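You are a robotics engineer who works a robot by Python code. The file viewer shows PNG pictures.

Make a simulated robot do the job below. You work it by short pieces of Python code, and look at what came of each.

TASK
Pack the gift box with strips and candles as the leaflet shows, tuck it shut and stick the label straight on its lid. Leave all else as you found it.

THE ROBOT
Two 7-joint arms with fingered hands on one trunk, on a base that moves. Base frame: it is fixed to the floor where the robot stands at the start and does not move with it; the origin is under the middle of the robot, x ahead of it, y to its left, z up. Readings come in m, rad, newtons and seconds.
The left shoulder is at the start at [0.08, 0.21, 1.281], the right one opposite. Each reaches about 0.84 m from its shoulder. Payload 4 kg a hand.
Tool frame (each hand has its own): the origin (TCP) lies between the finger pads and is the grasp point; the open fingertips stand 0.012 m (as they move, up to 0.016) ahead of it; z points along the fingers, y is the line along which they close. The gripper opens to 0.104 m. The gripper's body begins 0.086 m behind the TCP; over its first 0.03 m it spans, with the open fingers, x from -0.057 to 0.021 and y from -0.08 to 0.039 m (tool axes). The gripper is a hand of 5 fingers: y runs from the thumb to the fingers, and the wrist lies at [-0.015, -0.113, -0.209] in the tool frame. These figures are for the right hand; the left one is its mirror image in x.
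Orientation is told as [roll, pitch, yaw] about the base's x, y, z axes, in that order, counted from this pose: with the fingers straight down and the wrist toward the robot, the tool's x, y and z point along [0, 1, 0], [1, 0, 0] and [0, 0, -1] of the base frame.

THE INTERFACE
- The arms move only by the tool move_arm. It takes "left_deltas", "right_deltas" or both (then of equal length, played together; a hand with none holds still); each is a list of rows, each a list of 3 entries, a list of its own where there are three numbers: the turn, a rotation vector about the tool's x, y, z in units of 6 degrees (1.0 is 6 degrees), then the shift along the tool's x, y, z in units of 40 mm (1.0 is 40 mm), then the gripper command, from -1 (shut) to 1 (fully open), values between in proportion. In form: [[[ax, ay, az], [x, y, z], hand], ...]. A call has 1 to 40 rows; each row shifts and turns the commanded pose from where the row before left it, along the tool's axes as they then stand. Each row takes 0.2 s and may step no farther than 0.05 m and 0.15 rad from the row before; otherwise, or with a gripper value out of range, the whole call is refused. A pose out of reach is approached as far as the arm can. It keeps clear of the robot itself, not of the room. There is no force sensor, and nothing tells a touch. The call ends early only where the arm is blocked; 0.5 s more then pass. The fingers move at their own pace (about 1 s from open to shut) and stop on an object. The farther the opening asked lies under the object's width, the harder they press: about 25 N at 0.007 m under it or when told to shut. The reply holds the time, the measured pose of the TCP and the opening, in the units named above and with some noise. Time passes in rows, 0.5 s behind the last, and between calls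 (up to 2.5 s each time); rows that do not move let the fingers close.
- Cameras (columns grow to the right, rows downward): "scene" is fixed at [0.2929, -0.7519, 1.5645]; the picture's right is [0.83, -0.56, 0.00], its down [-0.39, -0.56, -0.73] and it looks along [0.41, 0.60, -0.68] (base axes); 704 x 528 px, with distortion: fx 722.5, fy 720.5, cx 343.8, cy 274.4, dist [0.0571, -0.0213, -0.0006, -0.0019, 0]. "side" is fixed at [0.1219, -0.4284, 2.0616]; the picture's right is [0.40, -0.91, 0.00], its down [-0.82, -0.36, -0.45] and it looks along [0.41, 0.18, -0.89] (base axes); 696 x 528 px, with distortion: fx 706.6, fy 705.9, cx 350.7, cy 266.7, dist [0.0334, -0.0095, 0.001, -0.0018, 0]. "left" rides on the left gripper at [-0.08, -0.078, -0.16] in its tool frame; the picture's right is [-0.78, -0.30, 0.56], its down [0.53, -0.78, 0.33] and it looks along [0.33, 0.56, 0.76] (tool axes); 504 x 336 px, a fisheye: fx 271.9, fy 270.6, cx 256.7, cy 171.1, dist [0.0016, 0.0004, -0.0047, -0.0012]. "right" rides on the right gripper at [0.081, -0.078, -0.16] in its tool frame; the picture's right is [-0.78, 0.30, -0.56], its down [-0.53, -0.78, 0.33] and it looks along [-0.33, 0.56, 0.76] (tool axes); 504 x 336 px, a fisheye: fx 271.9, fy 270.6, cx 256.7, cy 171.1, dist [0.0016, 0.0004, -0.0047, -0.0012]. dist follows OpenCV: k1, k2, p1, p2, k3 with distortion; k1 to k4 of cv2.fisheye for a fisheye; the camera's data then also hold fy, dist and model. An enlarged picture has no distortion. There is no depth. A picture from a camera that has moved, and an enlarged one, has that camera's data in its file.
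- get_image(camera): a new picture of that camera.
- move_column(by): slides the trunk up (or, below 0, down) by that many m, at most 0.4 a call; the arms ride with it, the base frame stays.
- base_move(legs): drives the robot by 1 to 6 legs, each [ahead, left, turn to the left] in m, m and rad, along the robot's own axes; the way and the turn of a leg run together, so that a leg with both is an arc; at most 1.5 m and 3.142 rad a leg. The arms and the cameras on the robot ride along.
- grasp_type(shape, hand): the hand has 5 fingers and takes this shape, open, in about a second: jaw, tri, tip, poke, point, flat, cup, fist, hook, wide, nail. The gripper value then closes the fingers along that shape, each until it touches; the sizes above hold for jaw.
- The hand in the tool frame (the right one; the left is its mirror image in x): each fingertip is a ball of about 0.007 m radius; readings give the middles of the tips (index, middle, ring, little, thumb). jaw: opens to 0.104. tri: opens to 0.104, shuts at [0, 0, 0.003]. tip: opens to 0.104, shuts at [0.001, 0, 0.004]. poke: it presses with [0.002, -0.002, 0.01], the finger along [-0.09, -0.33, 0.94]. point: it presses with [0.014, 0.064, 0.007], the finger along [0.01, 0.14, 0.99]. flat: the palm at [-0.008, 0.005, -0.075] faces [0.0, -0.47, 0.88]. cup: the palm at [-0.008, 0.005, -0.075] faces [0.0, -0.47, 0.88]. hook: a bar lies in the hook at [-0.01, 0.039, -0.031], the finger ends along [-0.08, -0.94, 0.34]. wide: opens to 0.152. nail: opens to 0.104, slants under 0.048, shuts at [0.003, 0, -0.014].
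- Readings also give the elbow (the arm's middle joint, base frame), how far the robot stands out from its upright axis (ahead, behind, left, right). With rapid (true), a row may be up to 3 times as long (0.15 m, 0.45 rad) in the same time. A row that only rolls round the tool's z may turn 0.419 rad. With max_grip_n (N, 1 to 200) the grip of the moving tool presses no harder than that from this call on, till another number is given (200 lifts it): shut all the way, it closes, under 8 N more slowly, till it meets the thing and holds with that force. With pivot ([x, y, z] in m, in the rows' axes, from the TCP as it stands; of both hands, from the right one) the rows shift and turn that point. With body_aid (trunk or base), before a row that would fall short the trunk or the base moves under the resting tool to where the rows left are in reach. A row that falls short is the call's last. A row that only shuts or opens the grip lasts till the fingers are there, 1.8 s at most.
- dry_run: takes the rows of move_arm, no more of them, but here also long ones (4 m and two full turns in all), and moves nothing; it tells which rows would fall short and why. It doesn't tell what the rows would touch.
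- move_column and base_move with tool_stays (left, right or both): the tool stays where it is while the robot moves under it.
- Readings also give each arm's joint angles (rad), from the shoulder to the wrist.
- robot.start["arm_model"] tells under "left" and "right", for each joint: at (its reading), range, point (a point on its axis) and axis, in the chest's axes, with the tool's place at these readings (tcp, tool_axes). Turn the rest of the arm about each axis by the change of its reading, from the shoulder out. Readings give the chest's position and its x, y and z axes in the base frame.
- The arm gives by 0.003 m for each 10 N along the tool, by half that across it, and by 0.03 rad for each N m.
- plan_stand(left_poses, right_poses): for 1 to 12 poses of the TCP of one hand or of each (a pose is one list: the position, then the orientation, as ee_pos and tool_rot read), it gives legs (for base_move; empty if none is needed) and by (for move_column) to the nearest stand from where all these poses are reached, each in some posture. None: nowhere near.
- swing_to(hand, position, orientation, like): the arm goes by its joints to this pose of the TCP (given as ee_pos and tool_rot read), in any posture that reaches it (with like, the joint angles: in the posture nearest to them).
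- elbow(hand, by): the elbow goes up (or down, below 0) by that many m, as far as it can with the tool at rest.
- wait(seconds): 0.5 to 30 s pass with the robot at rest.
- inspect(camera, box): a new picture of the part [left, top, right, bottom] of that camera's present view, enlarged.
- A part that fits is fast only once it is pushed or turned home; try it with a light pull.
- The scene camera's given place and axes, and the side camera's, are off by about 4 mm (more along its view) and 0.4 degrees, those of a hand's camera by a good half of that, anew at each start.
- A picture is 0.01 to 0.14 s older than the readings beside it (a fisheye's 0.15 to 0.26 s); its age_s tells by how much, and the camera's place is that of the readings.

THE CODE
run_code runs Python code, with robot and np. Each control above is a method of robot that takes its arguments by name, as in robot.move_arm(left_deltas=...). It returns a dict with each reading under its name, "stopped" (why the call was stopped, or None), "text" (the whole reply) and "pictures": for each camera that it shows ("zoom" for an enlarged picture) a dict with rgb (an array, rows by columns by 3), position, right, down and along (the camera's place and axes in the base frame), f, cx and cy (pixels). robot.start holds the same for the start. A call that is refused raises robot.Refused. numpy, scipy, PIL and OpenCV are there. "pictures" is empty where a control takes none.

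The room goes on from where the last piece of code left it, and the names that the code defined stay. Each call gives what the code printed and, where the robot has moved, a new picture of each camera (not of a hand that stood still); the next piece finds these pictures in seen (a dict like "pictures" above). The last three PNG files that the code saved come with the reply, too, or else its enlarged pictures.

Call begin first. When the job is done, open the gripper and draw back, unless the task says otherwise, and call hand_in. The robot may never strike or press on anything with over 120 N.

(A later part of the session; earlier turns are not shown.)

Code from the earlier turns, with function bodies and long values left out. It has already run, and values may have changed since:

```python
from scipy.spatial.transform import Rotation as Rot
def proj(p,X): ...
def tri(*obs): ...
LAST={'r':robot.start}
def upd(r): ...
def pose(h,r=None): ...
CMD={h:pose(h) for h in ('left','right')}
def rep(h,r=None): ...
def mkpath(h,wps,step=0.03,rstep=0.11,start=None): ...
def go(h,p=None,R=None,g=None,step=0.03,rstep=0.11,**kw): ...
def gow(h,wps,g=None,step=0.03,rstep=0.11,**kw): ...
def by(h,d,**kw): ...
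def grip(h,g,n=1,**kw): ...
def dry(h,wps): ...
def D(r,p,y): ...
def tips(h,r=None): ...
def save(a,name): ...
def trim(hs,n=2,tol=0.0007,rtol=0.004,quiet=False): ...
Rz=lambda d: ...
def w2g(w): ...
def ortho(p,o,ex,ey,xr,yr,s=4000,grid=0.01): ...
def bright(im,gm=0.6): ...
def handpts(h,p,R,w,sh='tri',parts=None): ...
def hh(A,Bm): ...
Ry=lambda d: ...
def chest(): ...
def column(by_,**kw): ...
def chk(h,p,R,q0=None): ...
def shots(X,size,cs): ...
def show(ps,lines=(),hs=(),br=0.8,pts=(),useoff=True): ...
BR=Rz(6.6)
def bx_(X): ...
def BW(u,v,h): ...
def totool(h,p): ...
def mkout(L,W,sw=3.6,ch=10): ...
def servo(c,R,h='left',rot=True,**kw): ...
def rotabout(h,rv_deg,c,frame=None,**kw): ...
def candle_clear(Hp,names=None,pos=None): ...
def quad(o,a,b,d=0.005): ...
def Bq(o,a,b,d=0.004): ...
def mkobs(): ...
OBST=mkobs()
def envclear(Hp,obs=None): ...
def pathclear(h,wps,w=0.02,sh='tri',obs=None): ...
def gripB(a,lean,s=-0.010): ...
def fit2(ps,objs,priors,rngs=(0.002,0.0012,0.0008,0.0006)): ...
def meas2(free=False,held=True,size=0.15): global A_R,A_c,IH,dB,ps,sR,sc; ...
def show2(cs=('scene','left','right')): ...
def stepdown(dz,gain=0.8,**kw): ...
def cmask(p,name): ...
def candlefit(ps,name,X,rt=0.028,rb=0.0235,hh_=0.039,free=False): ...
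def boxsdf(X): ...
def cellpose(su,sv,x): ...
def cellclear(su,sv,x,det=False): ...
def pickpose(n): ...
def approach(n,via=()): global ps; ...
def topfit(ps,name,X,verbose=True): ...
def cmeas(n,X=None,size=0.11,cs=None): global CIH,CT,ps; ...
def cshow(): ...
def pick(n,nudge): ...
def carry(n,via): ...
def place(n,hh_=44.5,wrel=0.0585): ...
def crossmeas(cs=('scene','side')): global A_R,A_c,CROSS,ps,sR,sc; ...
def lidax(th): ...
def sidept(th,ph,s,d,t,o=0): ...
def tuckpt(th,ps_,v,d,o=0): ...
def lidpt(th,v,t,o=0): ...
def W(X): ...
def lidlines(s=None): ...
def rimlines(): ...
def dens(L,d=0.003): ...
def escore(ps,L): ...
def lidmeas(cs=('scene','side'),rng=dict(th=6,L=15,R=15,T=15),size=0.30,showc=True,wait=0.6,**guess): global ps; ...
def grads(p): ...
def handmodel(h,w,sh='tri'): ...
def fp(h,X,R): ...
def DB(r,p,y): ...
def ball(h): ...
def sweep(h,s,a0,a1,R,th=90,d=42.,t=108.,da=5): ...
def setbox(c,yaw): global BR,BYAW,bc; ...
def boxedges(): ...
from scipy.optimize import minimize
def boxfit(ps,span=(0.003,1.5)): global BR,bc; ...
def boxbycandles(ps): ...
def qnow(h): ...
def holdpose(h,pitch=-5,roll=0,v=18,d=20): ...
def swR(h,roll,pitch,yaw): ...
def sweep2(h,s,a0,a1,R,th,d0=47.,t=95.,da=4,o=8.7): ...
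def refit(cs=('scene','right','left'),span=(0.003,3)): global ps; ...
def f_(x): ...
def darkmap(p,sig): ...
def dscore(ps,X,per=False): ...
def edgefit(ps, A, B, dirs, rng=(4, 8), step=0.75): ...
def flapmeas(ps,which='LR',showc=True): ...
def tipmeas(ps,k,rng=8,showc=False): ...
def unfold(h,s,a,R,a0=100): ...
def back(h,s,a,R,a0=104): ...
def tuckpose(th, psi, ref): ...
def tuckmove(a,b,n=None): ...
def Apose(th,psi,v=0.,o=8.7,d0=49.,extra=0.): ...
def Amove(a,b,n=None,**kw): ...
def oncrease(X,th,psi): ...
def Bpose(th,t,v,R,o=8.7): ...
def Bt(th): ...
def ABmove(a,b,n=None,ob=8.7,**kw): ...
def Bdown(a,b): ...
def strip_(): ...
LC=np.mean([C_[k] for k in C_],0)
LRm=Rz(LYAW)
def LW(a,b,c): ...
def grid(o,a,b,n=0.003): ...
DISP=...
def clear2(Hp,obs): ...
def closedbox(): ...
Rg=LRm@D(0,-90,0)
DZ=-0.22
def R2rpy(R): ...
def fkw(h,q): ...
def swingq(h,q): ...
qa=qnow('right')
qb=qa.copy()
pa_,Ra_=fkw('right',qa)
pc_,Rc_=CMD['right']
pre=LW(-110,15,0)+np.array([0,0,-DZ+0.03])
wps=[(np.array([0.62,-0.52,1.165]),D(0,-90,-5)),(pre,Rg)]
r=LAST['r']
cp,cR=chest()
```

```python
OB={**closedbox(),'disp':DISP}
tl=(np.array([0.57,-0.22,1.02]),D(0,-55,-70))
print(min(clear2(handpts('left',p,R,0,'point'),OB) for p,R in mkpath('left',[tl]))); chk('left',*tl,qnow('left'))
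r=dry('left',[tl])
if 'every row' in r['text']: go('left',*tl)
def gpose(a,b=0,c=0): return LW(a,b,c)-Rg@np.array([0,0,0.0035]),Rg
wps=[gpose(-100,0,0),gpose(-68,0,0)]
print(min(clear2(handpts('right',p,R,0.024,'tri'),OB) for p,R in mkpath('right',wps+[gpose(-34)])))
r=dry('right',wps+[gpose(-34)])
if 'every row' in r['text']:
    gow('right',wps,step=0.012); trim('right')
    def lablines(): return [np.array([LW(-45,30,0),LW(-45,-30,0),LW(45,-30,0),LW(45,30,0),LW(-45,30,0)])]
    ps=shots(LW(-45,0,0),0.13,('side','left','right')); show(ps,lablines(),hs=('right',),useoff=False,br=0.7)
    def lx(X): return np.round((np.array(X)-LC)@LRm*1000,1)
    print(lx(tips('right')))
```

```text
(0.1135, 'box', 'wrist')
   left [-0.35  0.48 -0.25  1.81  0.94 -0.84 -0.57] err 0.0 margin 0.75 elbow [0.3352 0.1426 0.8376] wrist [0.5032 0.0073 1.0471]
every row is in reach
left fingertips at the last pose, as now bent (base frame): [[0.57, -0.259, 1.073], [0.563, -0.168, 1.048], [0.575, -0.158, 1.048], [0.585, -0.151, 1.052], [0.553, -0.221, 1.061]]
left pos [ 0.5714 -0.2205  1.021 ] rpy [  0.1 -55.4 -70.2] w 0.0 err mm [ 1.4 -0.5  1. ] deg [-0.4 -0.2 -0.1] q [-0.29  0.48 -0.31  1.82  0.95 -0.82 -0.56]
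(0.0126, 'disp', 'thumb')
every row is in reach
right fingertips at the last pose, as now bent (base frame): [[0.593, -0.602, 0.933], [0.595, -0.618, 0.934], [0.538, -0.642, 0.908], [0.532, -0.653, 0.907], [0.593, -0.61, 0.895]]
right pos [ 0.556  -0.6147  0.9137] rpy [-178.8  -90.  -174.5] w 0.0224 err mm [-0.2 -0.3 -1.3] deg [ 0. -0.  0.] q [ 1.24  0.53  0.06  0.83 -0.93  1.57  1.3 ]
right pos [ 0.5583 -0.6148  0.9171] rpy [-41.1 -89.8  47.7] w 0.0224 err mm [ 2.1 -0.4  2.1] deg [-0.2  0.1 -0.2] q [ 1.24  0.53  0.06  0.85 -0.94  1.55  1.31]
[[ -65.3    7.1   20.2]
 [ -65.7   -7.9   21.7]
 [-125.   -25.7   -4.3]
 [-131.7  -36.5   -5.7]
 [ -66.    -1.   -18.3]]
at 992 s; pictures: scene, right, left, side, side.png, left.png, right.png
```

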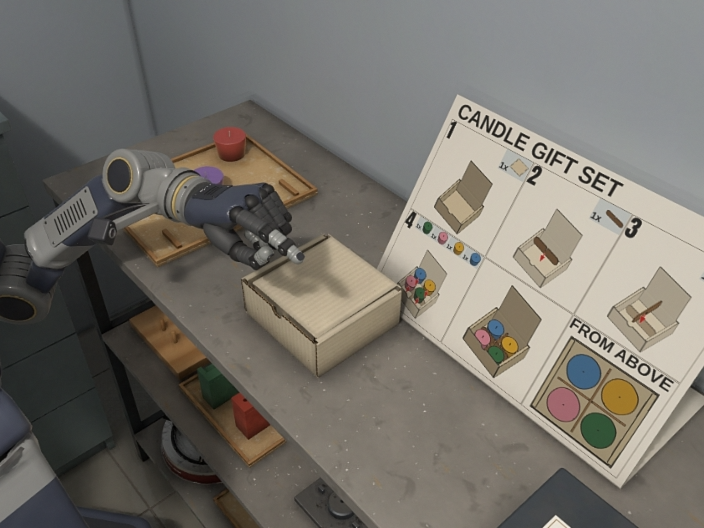

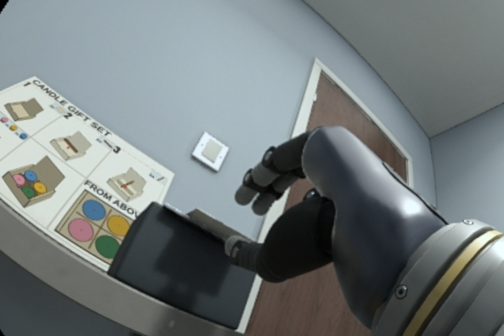

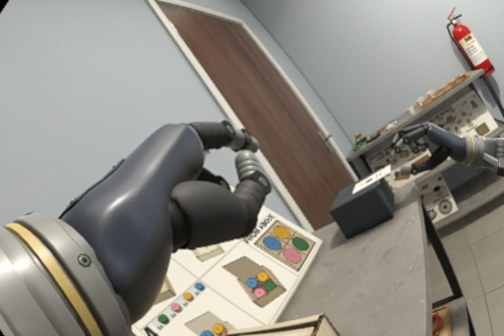

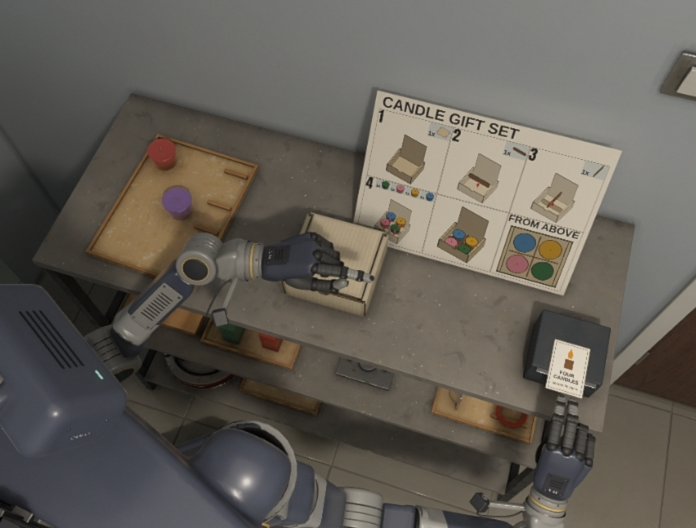

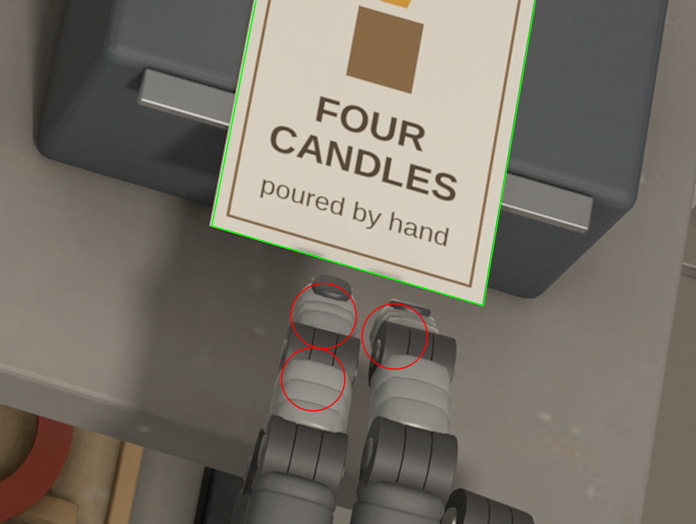

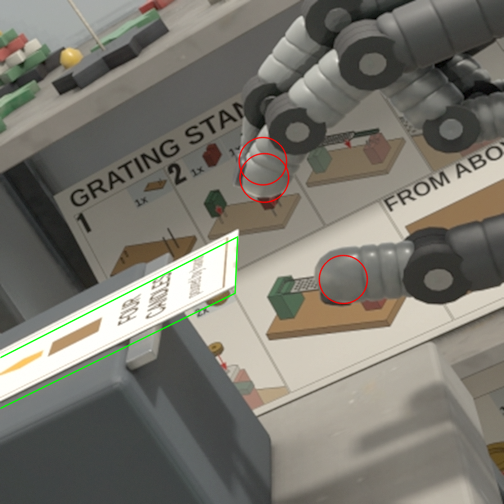

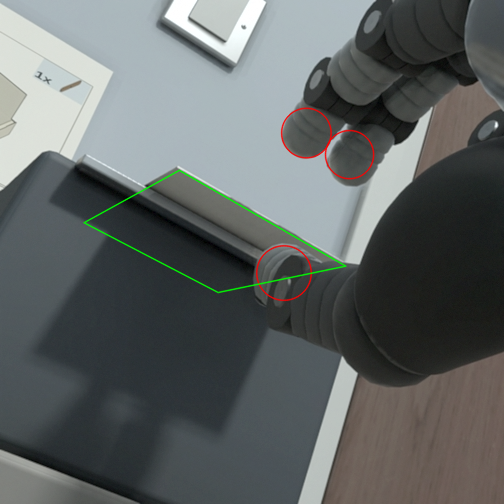

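```python
go('right',*gpose(-34,0,0),step=0.006); grip('right',w2g(0.011),3); trim('right')
T_=[]
for i in range(4): upd(robot.wait(seconds=0.5)); T_.append(lx(tips('right')))
print(np.mean(T_,0)[[0,1,4]])
ps=shots(LW(-35,0,0),0.11,('side','left','right')); show(ps,lablines(),hs=('right',),useoff=False,br=0.7)
```

```text
right pos [ 0.5926 -0.6121  0.9165] rpy [-39.2 -89.8  45.7] w 0.0224 err mm [ 2.7 -1.7  1.5] deg [-0.1  0.1 -0.2] q [ 1.16  0.56  0.05  0.8  -0.92  1.5   1.25]
right pos [ 0.5927 -0.6124  0.9164] rpy [-40.6 -89.8  46.9] w 0.0105 err mm [ 2.8 -2.   1.4] deg [-0.2  0.1 -0.3] q [ 1.16  0.56  0.05  0.8  -0.92  1.5   1.25]
right pos [ 0.5894 -0.6103  0.9146] rpy [-105.8  -89.6  112.5] w 0.0098 err mm [-0.5  0.1 -0.4] deg [-0.4 -0.2 -0. ] q [ 1.17  0.56  0.05  0.8  -0.92  1.52  1.24]
[[-34.1     8.875  12.45 ]
 [-33.85   -7.825  13.05 ]
 [-34.8    -0.125 -14.45 ]]
at 999 s; pictures: scene, right, side, side.png, left.png, right.png
```

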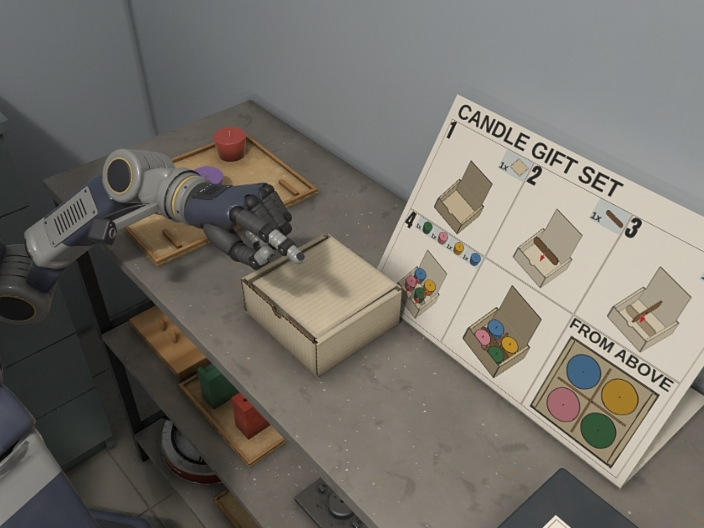

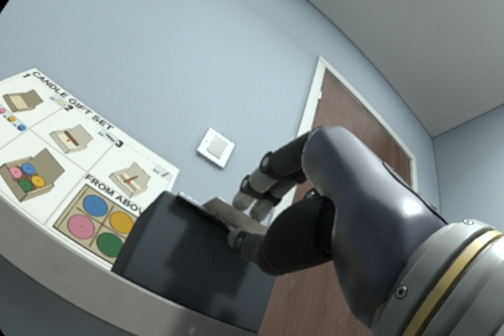

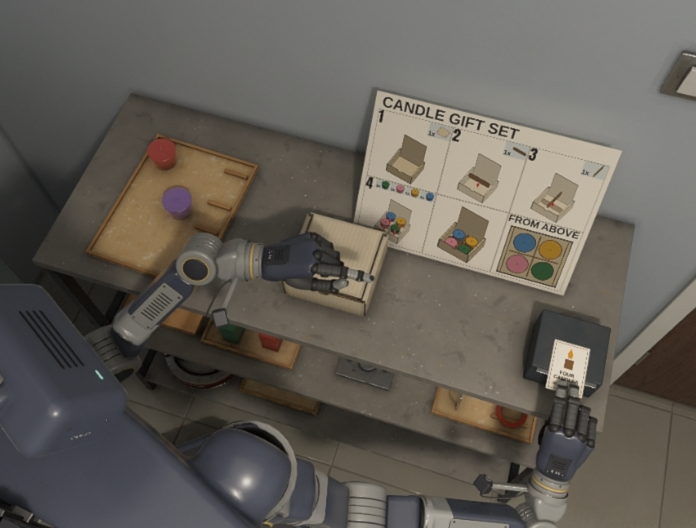

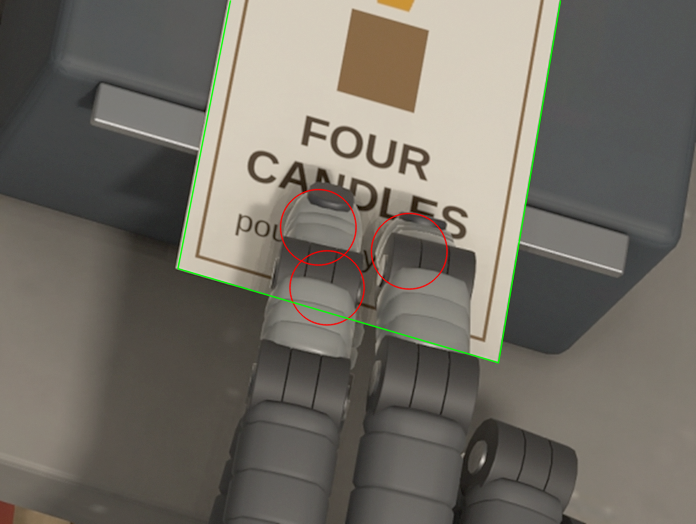

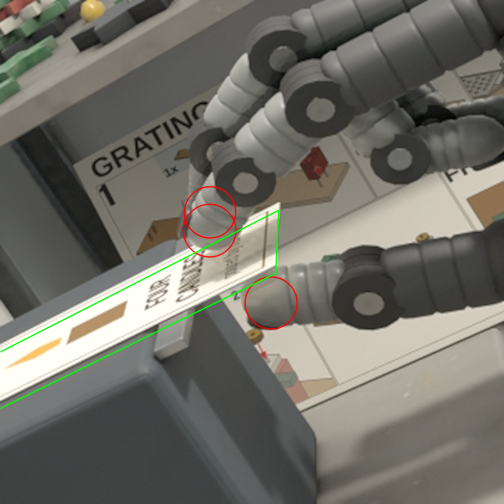

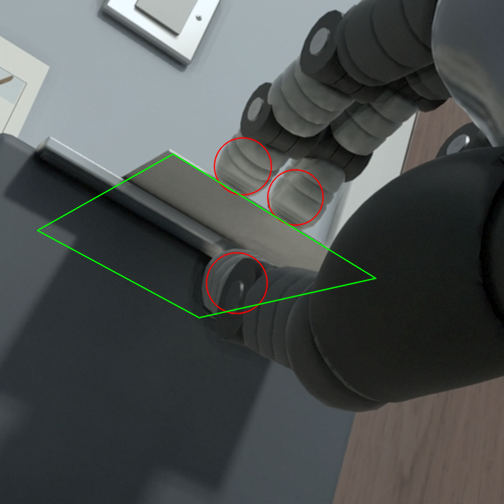

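```python
by('right',[0,0,0.0012],quiet=True)
r=grip('right',-1,4,max_grip_n=10); upd(robot.wait(seconds=0.8)); print(LAST['r']['right_fingertips'], lx(tips('right'))[[0,1,4]])
ps=shots(LW(-10,0,0),0.16,('side','left','right')); show(ps,lablines(),hs=('right',),useoff=False,br=0.7)
```

```text
right pos [ 0.588  -0.6101  0.9159] rpy [-110.   -89.6  116.5] w 0.0001 err mm [-1.9  0.3 -0.3] deg [-0.3 -0.2 -0.1] q [ 1.17  0.56  0.05  0.8  -0.91  1.51  1.25]
[[0.009, 0.005, 0.0037], [-0.0082, 0.0049, 0.0041], [-0.0249, -0.0035, -0.0662], [-0.0367, -0.0048, -0.07], [0.0, -0.0072, 0.003]] [[-35.8   9.5   5.8]
 [-35.4  -7.7   5.8]
 [-36.5   0.4  -6.3]]
at 1002 s; pictures: scene, right, side, side.png, left.png, right.png
```

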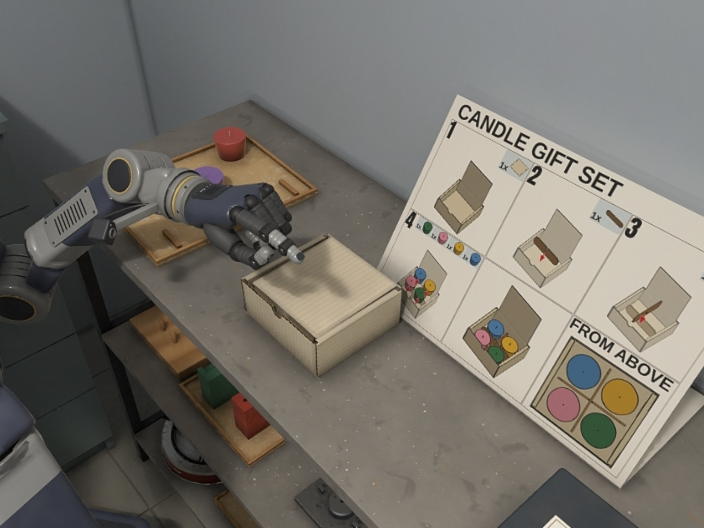

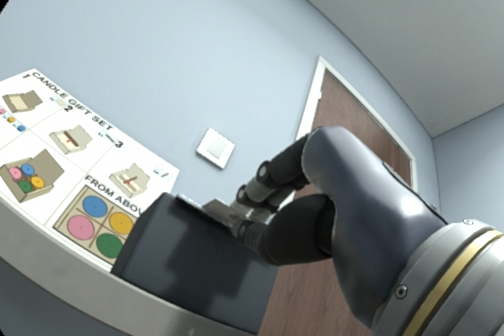

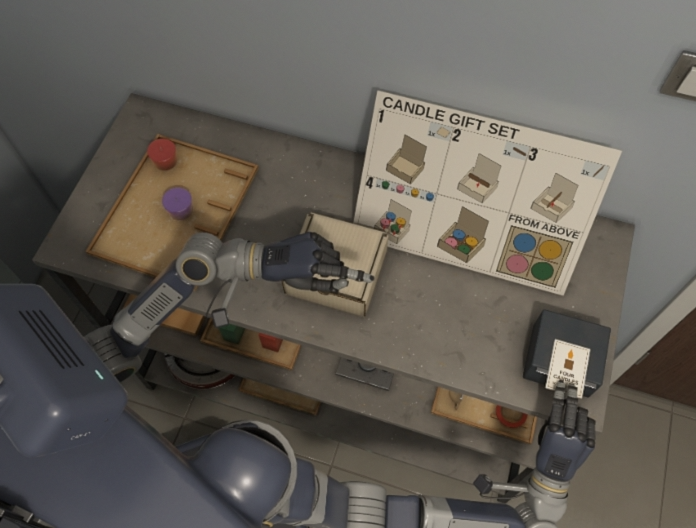

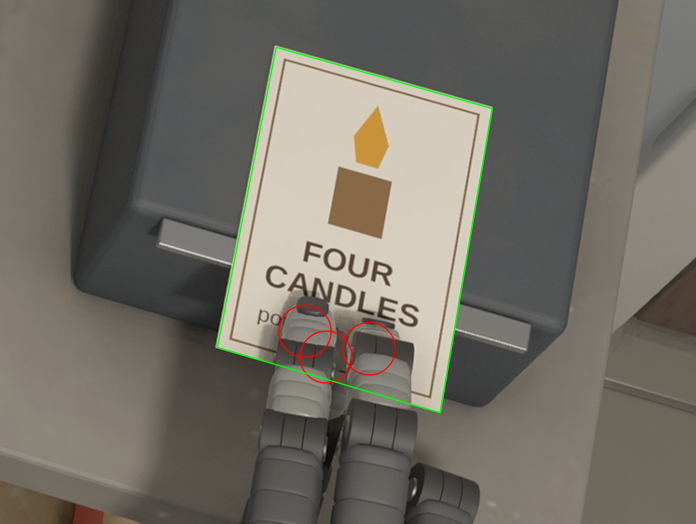

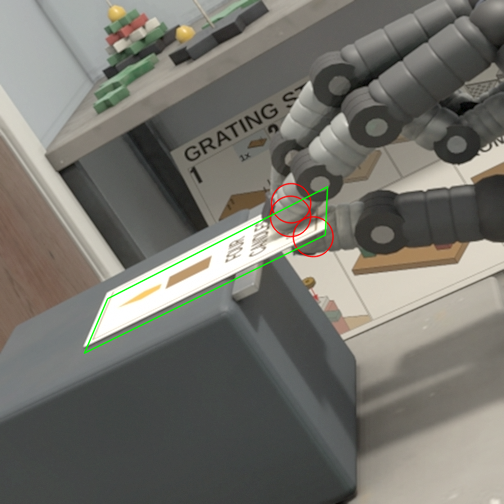

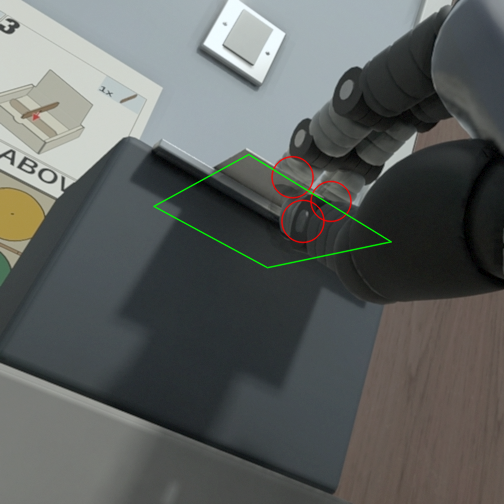

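```python
by('right',LRm@np.array([-0.001,0,0.008]),step=0.001); upd(robot.wait(seconds=0.6)); print(LAST['r']['right_fingertips'], lx(tips('right'))[[0,1,4]])
ps=shots(LW(-10,0,0),0.16,('side','left','right')); show(ps,lablines(),hs=(),useoff=False,br=0.7)
```

```text
right pos [ 0.5866 -0.6104  0.924 ] rpy [-104.7  -89.7  111.3] w 0.0001 err mm [-2.3  0.1 -0.2] deg [-0.3 -0.1 -0.2] q [ 1.17  0.55  0.05  0.84 -0.92  1.49  1.27]
[[0.009, 0.005, 0.0037], [-0.0082, 0.0049, 0.0041], [-0.0249, -0.0035, -0.0662], [-0.0367, -0.0048, -0.07], [0.0, -0.0072, 0.003]] [[-37.    9.3  13.9]
 [-36.6  -7.9  13.9]
 [-37.7   0.2   1.8]]
at 1005 s; pictures: scene, right, side, side.png, left.png, right.png
```

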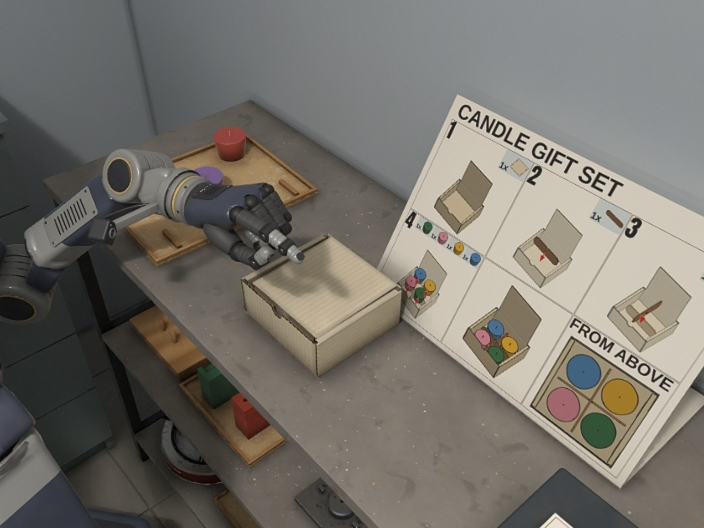

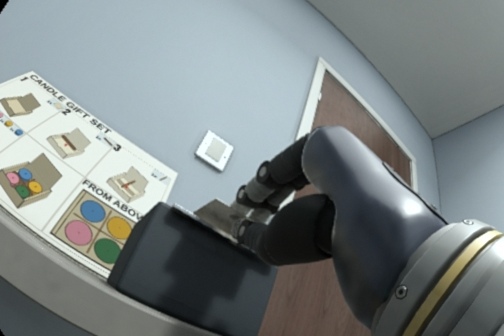

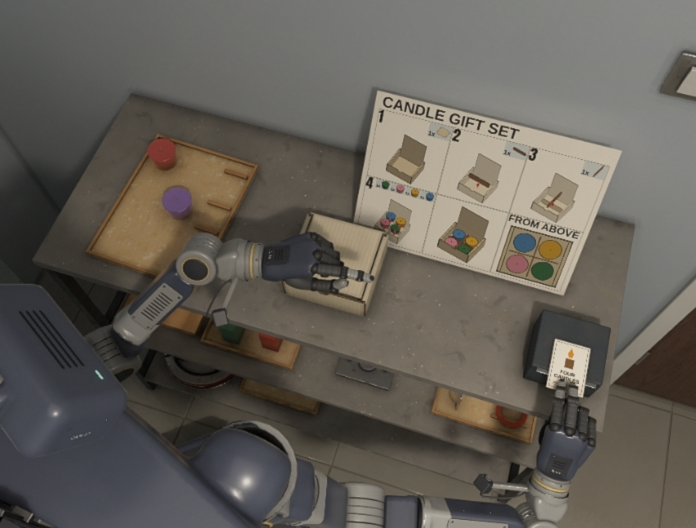

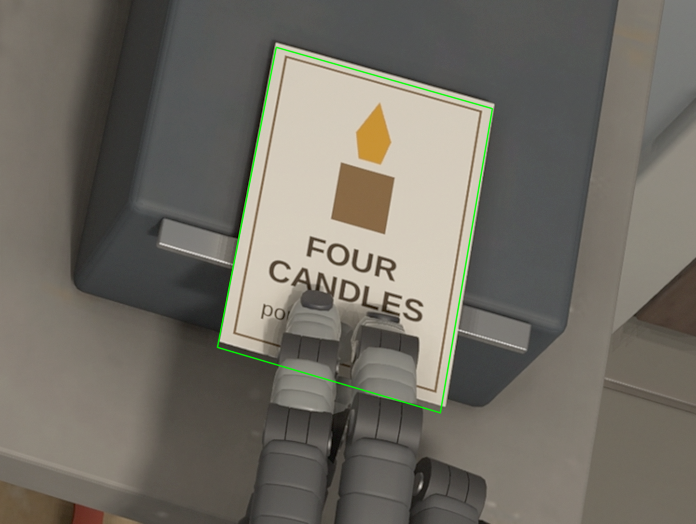

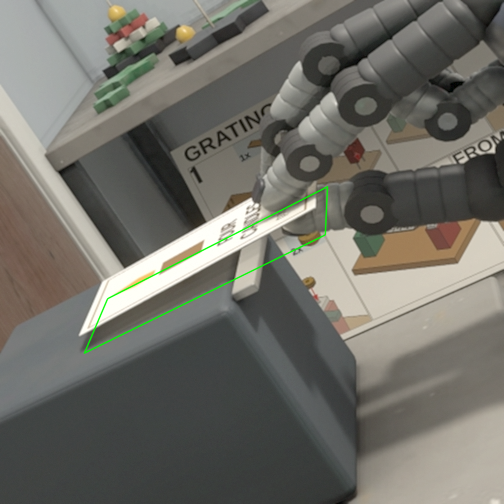

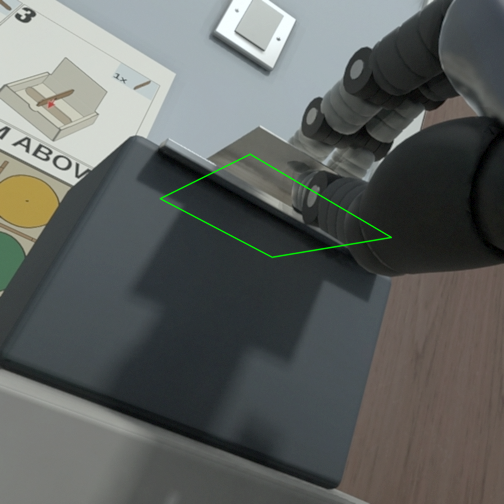

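```python
by('right',LRm@np.array([-0.01,0,0.05]),step=0.008)
go('left',np.array([0.60,0.02,1.05]),D(0,-40,-45))
column(0.19); cp,cR=chest(); rep('right'); rep('left')
print(LAST['r']['right_fingertips'])
```

```text
right pos [ 0.5765 -0.6098  0.9721] rpy [-96.5 -89.6 103.1] w 0.0001 err mm [-2.5  1.9 -2.1] deg [-0.4 -0.1 -0. ] q [ 1.2   0.53  0.04  1.03 -0.93  1.4   1.42]
left pos [0.6008 0.0221 1.0499] rpy [ -0.1 -40.3 -44.7] w 0.0 err mm [ 0.8  2.1 -0.1] deg [-0.3 -0.2  0.3] q [ 0.12  0.57 -0.08  2.21  0.82 -1.51 -0.23]
None [0.1423, -0.0319, 1.3012]
right pos [ 0.5769 -0.6113  1.1615] rpy [-106.2  -89.6  112.6] w 0.0001 err mm [0. 0. 0.] deg [0. 0. 0.] q [ 1.18  0.53  0.06  1.03 -0.94  1.41  1.42]
left pos [0.6015 0.021  1.2402] rpy [ -0.1 -40.3 -44.7] w 0.0 err mm [0. 0. 0.] deg [0. 0. 0.] q [ 0.11  0.58 -0.08  2.21  0.81 -1.52 -0.23]
[[0.009, 0.005, 0.0037], [-0.0082, 0.0049, 0.0041], [-0.0249, -0.0035, -0.0662], [-0.0367, -0.0048, -0.07], [0.0, -0.0072, 0.003]]
at 1012 s; pictures: scene, right, left, side
```

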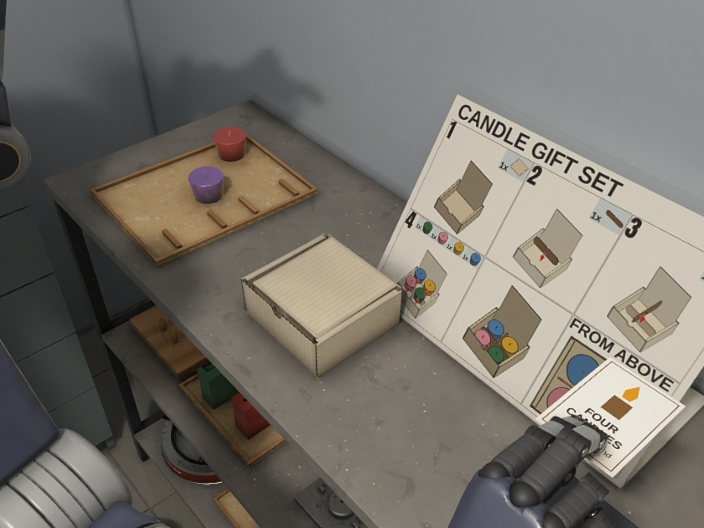

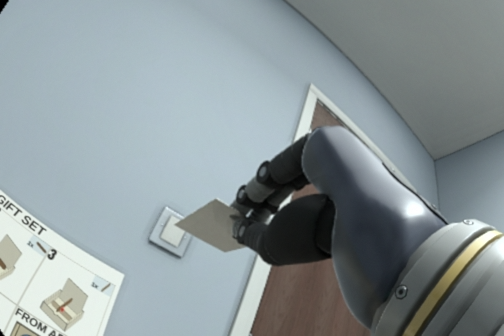

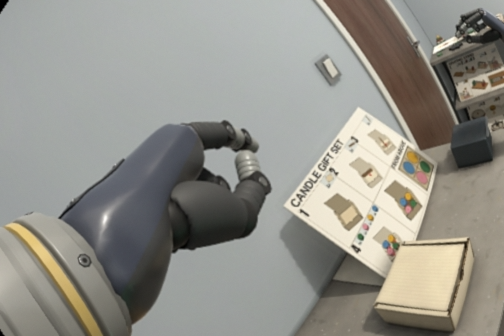

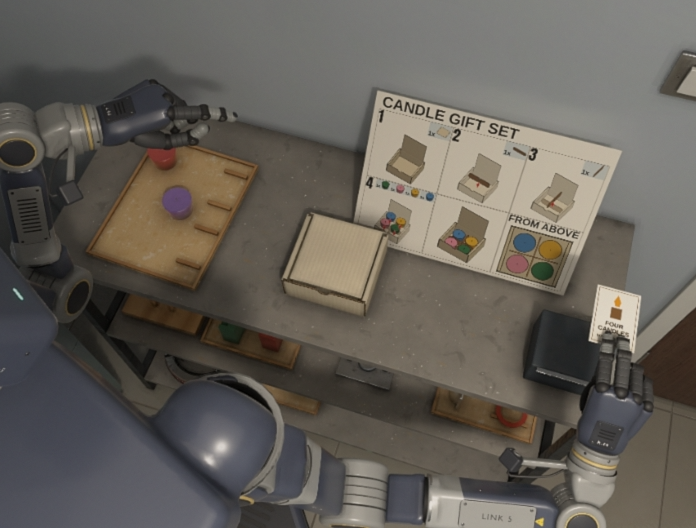

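```python
ps=shots(BW(0,0,60),0.24,('side','scene')); PBX={p['cam']:p for p in ps}
for p in ps: save(bright(p['rgb'],0.9),p['cam']+'.png')
for p in ps: print(p['cam'],np.round(proj(p,W(lidpt(-1.5,np.array([67.,-67,-67,67]),np.array([141.5,141.5,0,0]),1.5)))).tolist())
```

```text
side [[146.0, 356.0], [448.0, 442.0], [542.0, 157.0], [253.0, 78.0]]
scene [[127.0, 251.0], [326.0, 426.0], [583.0, 257.0], [378.0, 105.0]]
at 1012 s; pictures: side.png, scene.png
```

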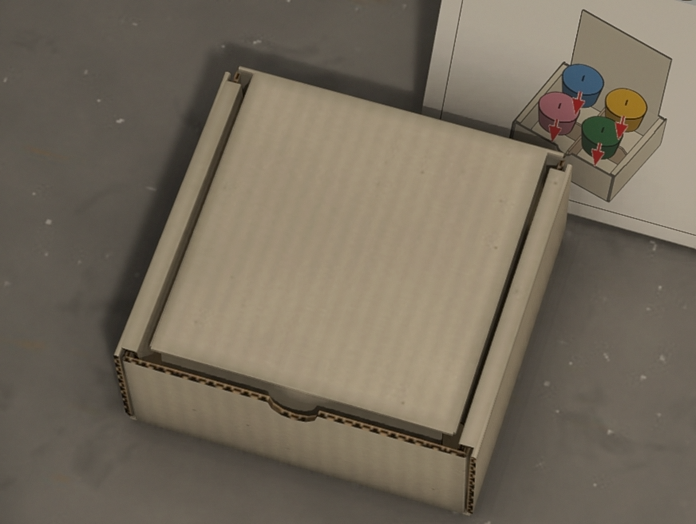

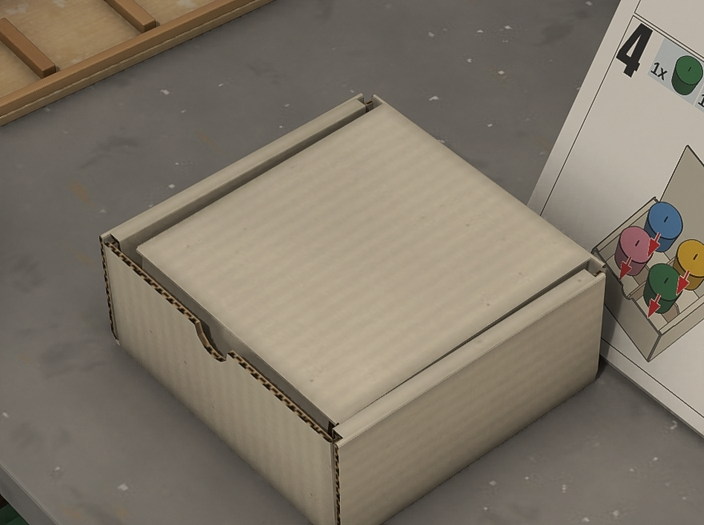

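```python
pts={'FL':((151,346),(137,245)),'FR':((457,433),(334,425)),'hL':((239,67),(373,96)),'hR':((563,154),(597,258)),'wFL':((115,355),(100,238)),'wFR':((473,452),(338,442)),'wBL':((226,73),(360,95)),'wBR':((572,167),(605,270))}
Q={}
for k,(a,b) in pts.items():
    X,e=tri((PBX['side'],*a),(PBX['scene'],*b)); Q[k]=X; print(k,bx_(X),e)
def yawof(a,b,side=True):
    d=Q[b]-Q[a]; return np.rad2deg(np.arctan2(d[1],d[0]))-(90 if side else 0)
print([round(v,2) for v in(yawof('FR','FL'),yawof('hR','hL'),yawof('wFR','wFL'),yawof('wFL','wBL',0),yawof('wFR','wBR',0))],BYAW)
```

```text
FL [-64.6  66.5  62.9] [0.0002, 0.0002]
FR [-66.3 -69.5  63.6] [0.001, 0.001]
hL [75.8 74.9 64.8] [0.0004, 0.0004]
hR [ 71.5 -75.9  72.8] [0.0005, 0.0005]
wFL [-74.2  79.4  64.2] [0.0002, 0.0002]
wFR [-72.6 -78.7  65.3] [0.0003, 0.0003]
wBL [71.5 79.4 64.8] [0.0001, 0.0001]
wBR [ 69.3 -81.6  70.2] [0.0009, 0.0009]
[np.float64(6.13), np.float64(5.18), np.float64(7.42), np.float64(6.82), np.float64(5.68)] 6.82860305644169
at 1012 s; pictures: none, as the robot has not moved
```

```python
def topview(p,h=64.5,s=5000,g=0.02,rng=0.09): return ortho(p,BW(0,0,h),-BR[:,1],-BR[:,0],(-rng,rng),(-rng,rng),s,g)
save(topview(PBX['side']),'t1.png'); save(topview(PBX['scene']),'t2.png')
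```

```text
at 1012 s; pictures: t1.png, t2.png
```

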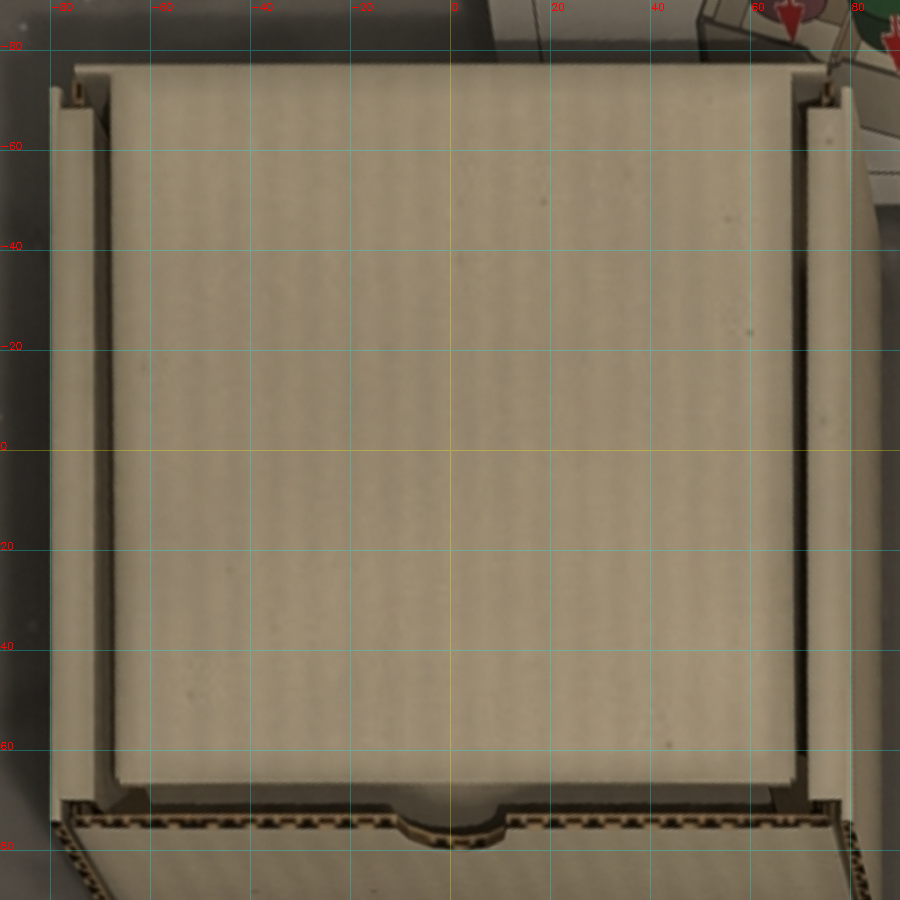

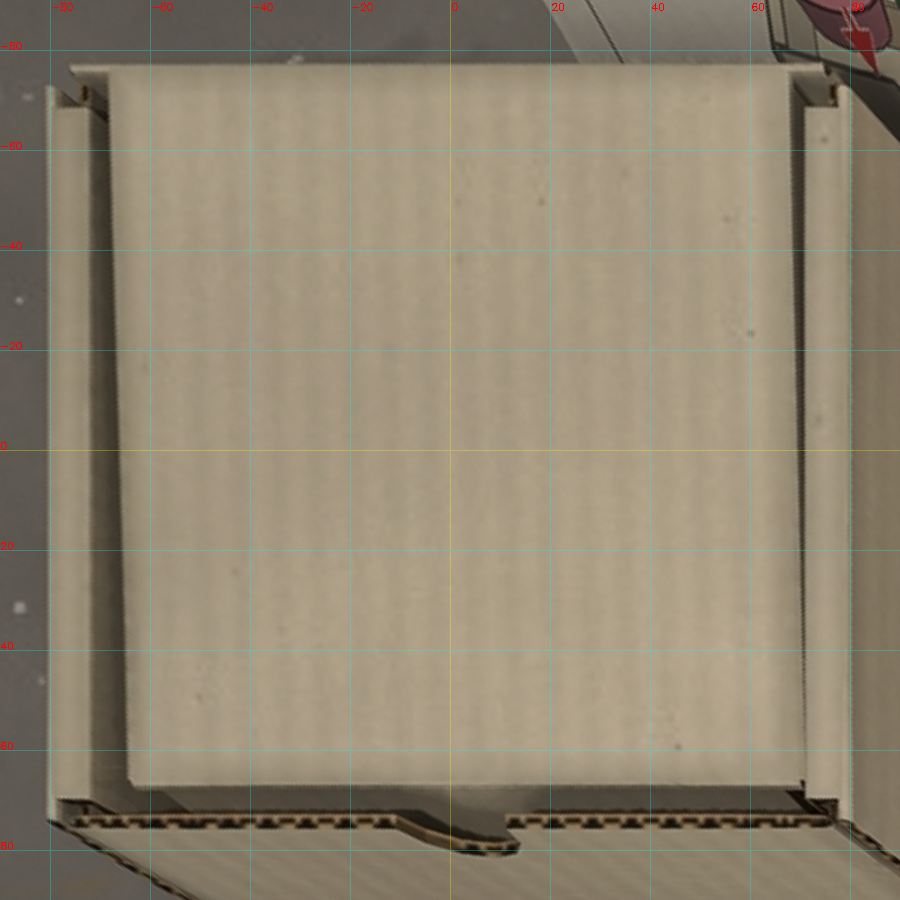

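```python
LIH=(np.array([0,-0.001,0.039]), Rg.T@LRm@Ry(2))     # label centre and axes in the tool frame
def labtarget(be,up=0.,uf=49.5,hf=65.9):
    RLb=BR@Ry(be); return BW(uf,0,hf+up)-RLb@np.array([0.045,0,0]),RLb
def handfor_label(c,RLb):
    R=RLb@LIH[1].T; return c-R@LIH[0],R
OB={**closedbox(),'disp':DISP}
for be in(22,25,28): print(be,clear2(handpts('right',*handfor_label(*labtarget(be)),0.001,'tri'),OB))
BE=25
t1=handfor_label(*labtarget(12,120)); t2=handfor_label(*labtarget(BE,30))
wps=[(np.array([0.62,-0.40,1.13]),D(0,-86,3)),t1,t2]
print(min(clear2(handpts('right',p,R,0.001,'tri'),OB) for p,R in mkpath('right',wps)))
r=dry('right',wps+[handfor_label(*labtarget(BE,0))])
if 'every row' in r['text']:
    gow('right',wps,step=0.018,rstep=0.06); trim('right')
    def labpose():
        p,R=pose('right'); return p+R@LIH[0],R@LIH[1]
    def labline(c,R): return c+np.array([(-45,30,.5),(-45,-30,.5),(45,-30,.5),(45,30,.5),(-45,30,.5)])@R.T/1000
    ps=shots(labpose()[0],0.17,('side','scene','right')); show(ps,[labline(*labpose())],useoff=False,br=0.9)
```

```text
22 (0.0096, 'box', 'thumb')
25 (0.0149, 'box', 'thumb')
28 (0.02, 'box', 'thumb')
(0.0448, 'box', 'thumb')
every row is in reach
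right fingertips at the last pose, as now bent (base frame): [[0.64, -0.148, 0.945], [0.642, -0.165, 0.945], [0.576, -0.191, 0.965], [0.574, -0.203, 0.965], [0.635, -0.158, 0.936]]
right pos [ 0.6341 -0.1589  0.9725] rpy [ -0.3 -66.9   7.4] w 0.0001 err mm [-3.8 -0.1  1.7] deg [-0.1  0.1  0.3] q [ 0.63 -0.38 -0.51  1.57 -0.56  0.61  0.36]
right pos [ 0.6378 -0.1586  0.9707] rpy [ -0.2 -66.9   6.9] w 0.0001 err mm [-0.1  0.2 -0.1] deg [-0.1  0.1 -0.1] q [ 0.65 -0.37 -0.53  1.56 -0.54  0.61  0.34]
at 1022 s; pictures: scene, right, side, side.png, scene.png, right.png
```

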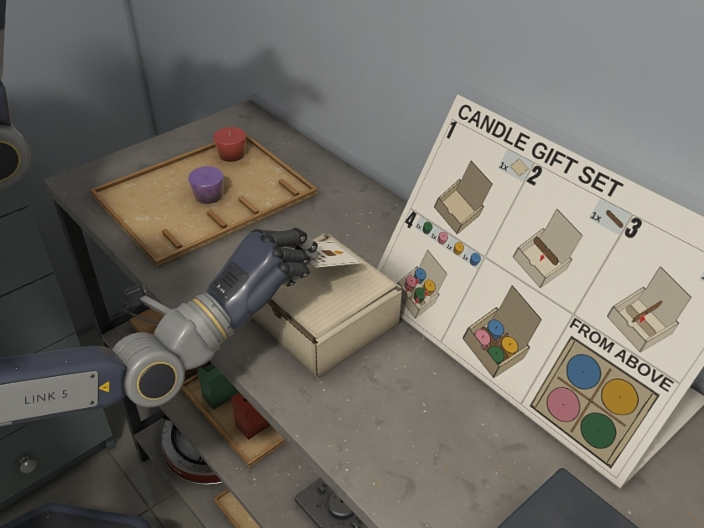

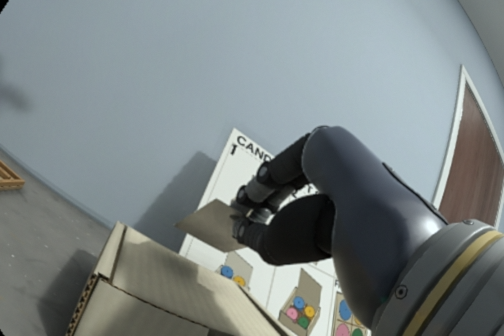

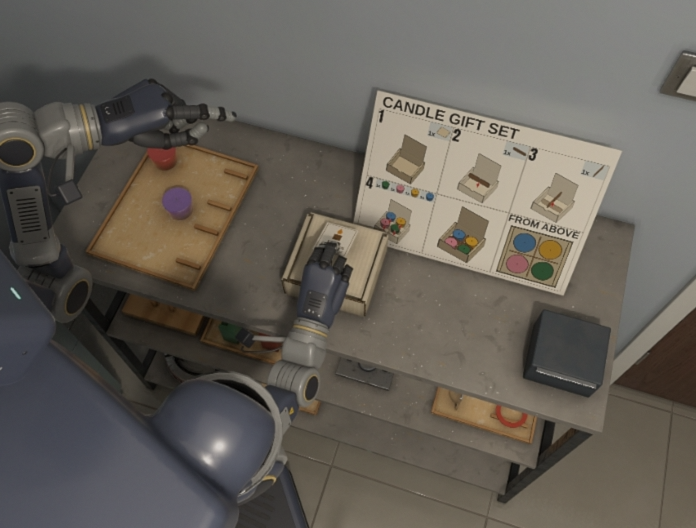

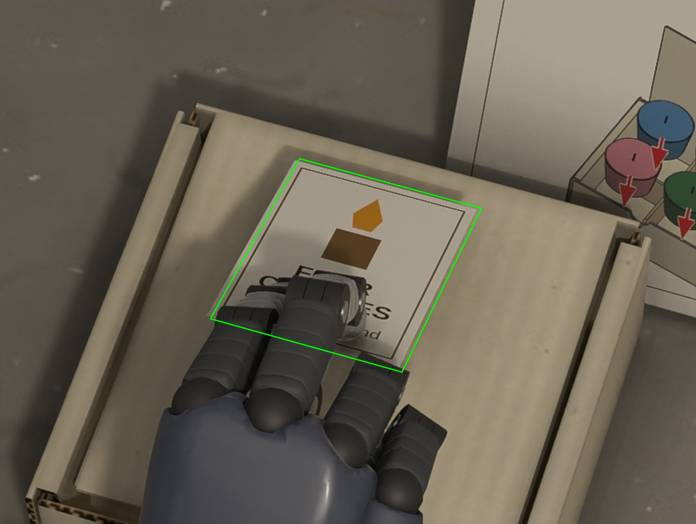

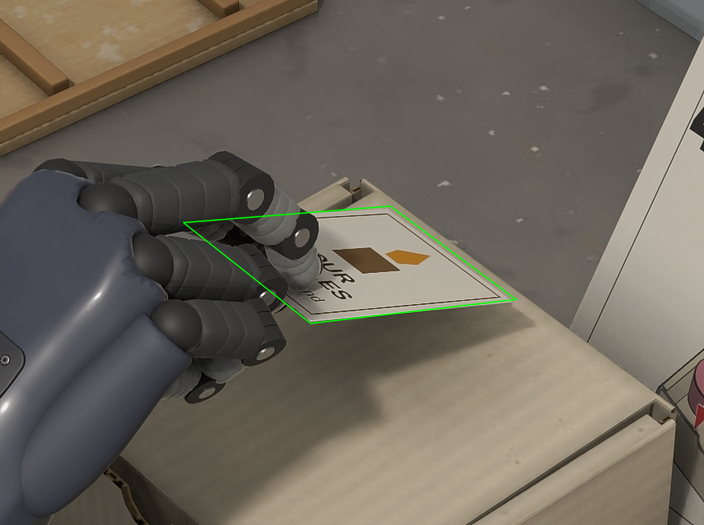

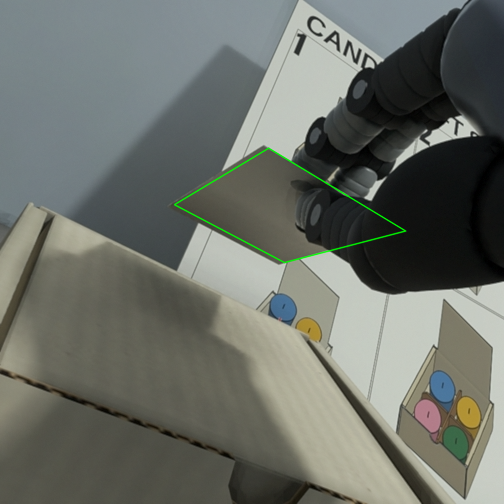

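```python
RB2=BR@Rz(-80)@D(0,5,0)
wps=[fp('left',(30,90,230),BR@Rz(-65)@D(0,-10,0)),fp('left',(48,20,150),RB2)]
hr=handpts('right',*CMD['right'],0.001,'tri'); hr2=handpts('right',*handfor_label(*labtarget(19,0)),0.012,'tri')
print(min(hh(handpts('left',p,R,0,'point'),hr) for p,R in mkpath('left',wps)), hh(handpts('left',*fp('left',(45,0,74),RB2),0,'point'),hr2), clear2(handpts('left',*fp('left',(45,0,74),RB2),0,'point'),{'l':OBST['leaflet']}))
r=dry('left',wps+[fp('left',(45,0,70),RB2)])
if 'every row' in r['text']: gow('left',wps,step=0.025)
def border(c,R,a0=-42.):
    s=np.linspace(0,1,40)[:,None]; k=[np.array(z,float) for z in((a0,27,.5),(42,27,.5),(42,-27,.5),(a0,-27,.5))]
    return [c+(k[i]*(1-s)+k[i+1]*s)@R.T/1000 for i in range(3)]
def outer(c,R):
    return [c+np.array(z)@R.T/1000 for z in([(-45,30,0),(45,30,0)],[(45,30,0),(45,-30,0)],[(45,-30,0),(-45,-30,0)])]
def labfit(ps,c,R,free=(1,1,1,1,1,1),a0=-30.):
    free=np.array(free,bool)
    def mk(z):
        x=np.zeros(6); x[free]=z; return c+R@x[:3]/1000,R@Rot.from_rotvec(np.deg2rad(x[3:])).as_matrix()
    def f(z):
        c_2,R_2=mk(z); return -sum(dscore([p for p in ps if p['cam']!='right'],L) for L in border(c_2,R_2,a0))+1e-3*(z@z)
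    n=free.sum(); rs=np.random.RandomState(0); best=None
    for k in range(12):
        z0=rs.randn(n)*(0.9 if k else 0); r=minimize(f,z0,method='Nelder-Mead',options=dict(initial_simplex=z0+np.vstack([np.zeros(n),np.eye(n)*0.7]),xatol=0.03,fatol=1e-4,maxfev=500))
        if best is None or r.fun<best.fun: best=r
    c2,R2=mk(best.x); print('fit',np.round(best.x,2),round(-best.fun,2),[np.round(dscore(ps,L,True),2).tolist() for L in border(c2,R2,a0)])
    return c2,R2
def labrep(c,R):
    e=Rot.from_matrix(BR.T@R).as_euler('xyz',degrees=True)
    print('label: centre',bx_(c),'roll,tilt,yaw',np.round(e,2),'far corners',bx_(c+np.array([(45,30,-.5),(45,-30,-.5)])@R.T/1000).tolist())
upd(robot.wait(seconds=0.6))
ps=shots(labpose()[0],0.14,('side','scene','left')); cL,RLb=labfit(ps,*labpose()); labrep(cL,RLb); show(ps,[labline(cL,RLb)],useoff=False,br=0.9)
```

```text
(0.0567, 'index', 'index') (0.0458, 'thumb', 'index') (0.0542, 'l', 'index')
every row is in reach
left fingertips at the last pose, as now bent (base frame): [[0.708, -0.151, 0.91], [0.712, -0.083, 0.974], [0.726, -0.076, 0.978], [0.738, -0.074, 0.983], [0.695, -0.123, 0.94]]
left pos [ 0.7027 -0.0678  0.9935] rpy [ -0.1   4.9 -73.1] w 0.0 err mm [-1.7 -1.  -1.7] deg [-0.1  0.   0.1] q [-0.12  0.89 -0.38  1.05  0.7  -1.49 -0.76]
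fit [-0.08  0.51  4.23 -2.55 -1.33 -1.36] 0.32 [[0.06, 0.02, -0.02], [0.06, 0.07, 0.05], [0.08, -0.01, 0.03]]
label: centre [ 10.9  -0.  117.7] roll,tilt,yaw [-3.15 23.65 -1.4 ] far corners [[52.0, 28.9, 97.6], [51.8, -31.0, 100.7]]
at 1026 s; pictures: scene, left, side, side.png, scene.png, left.png
```

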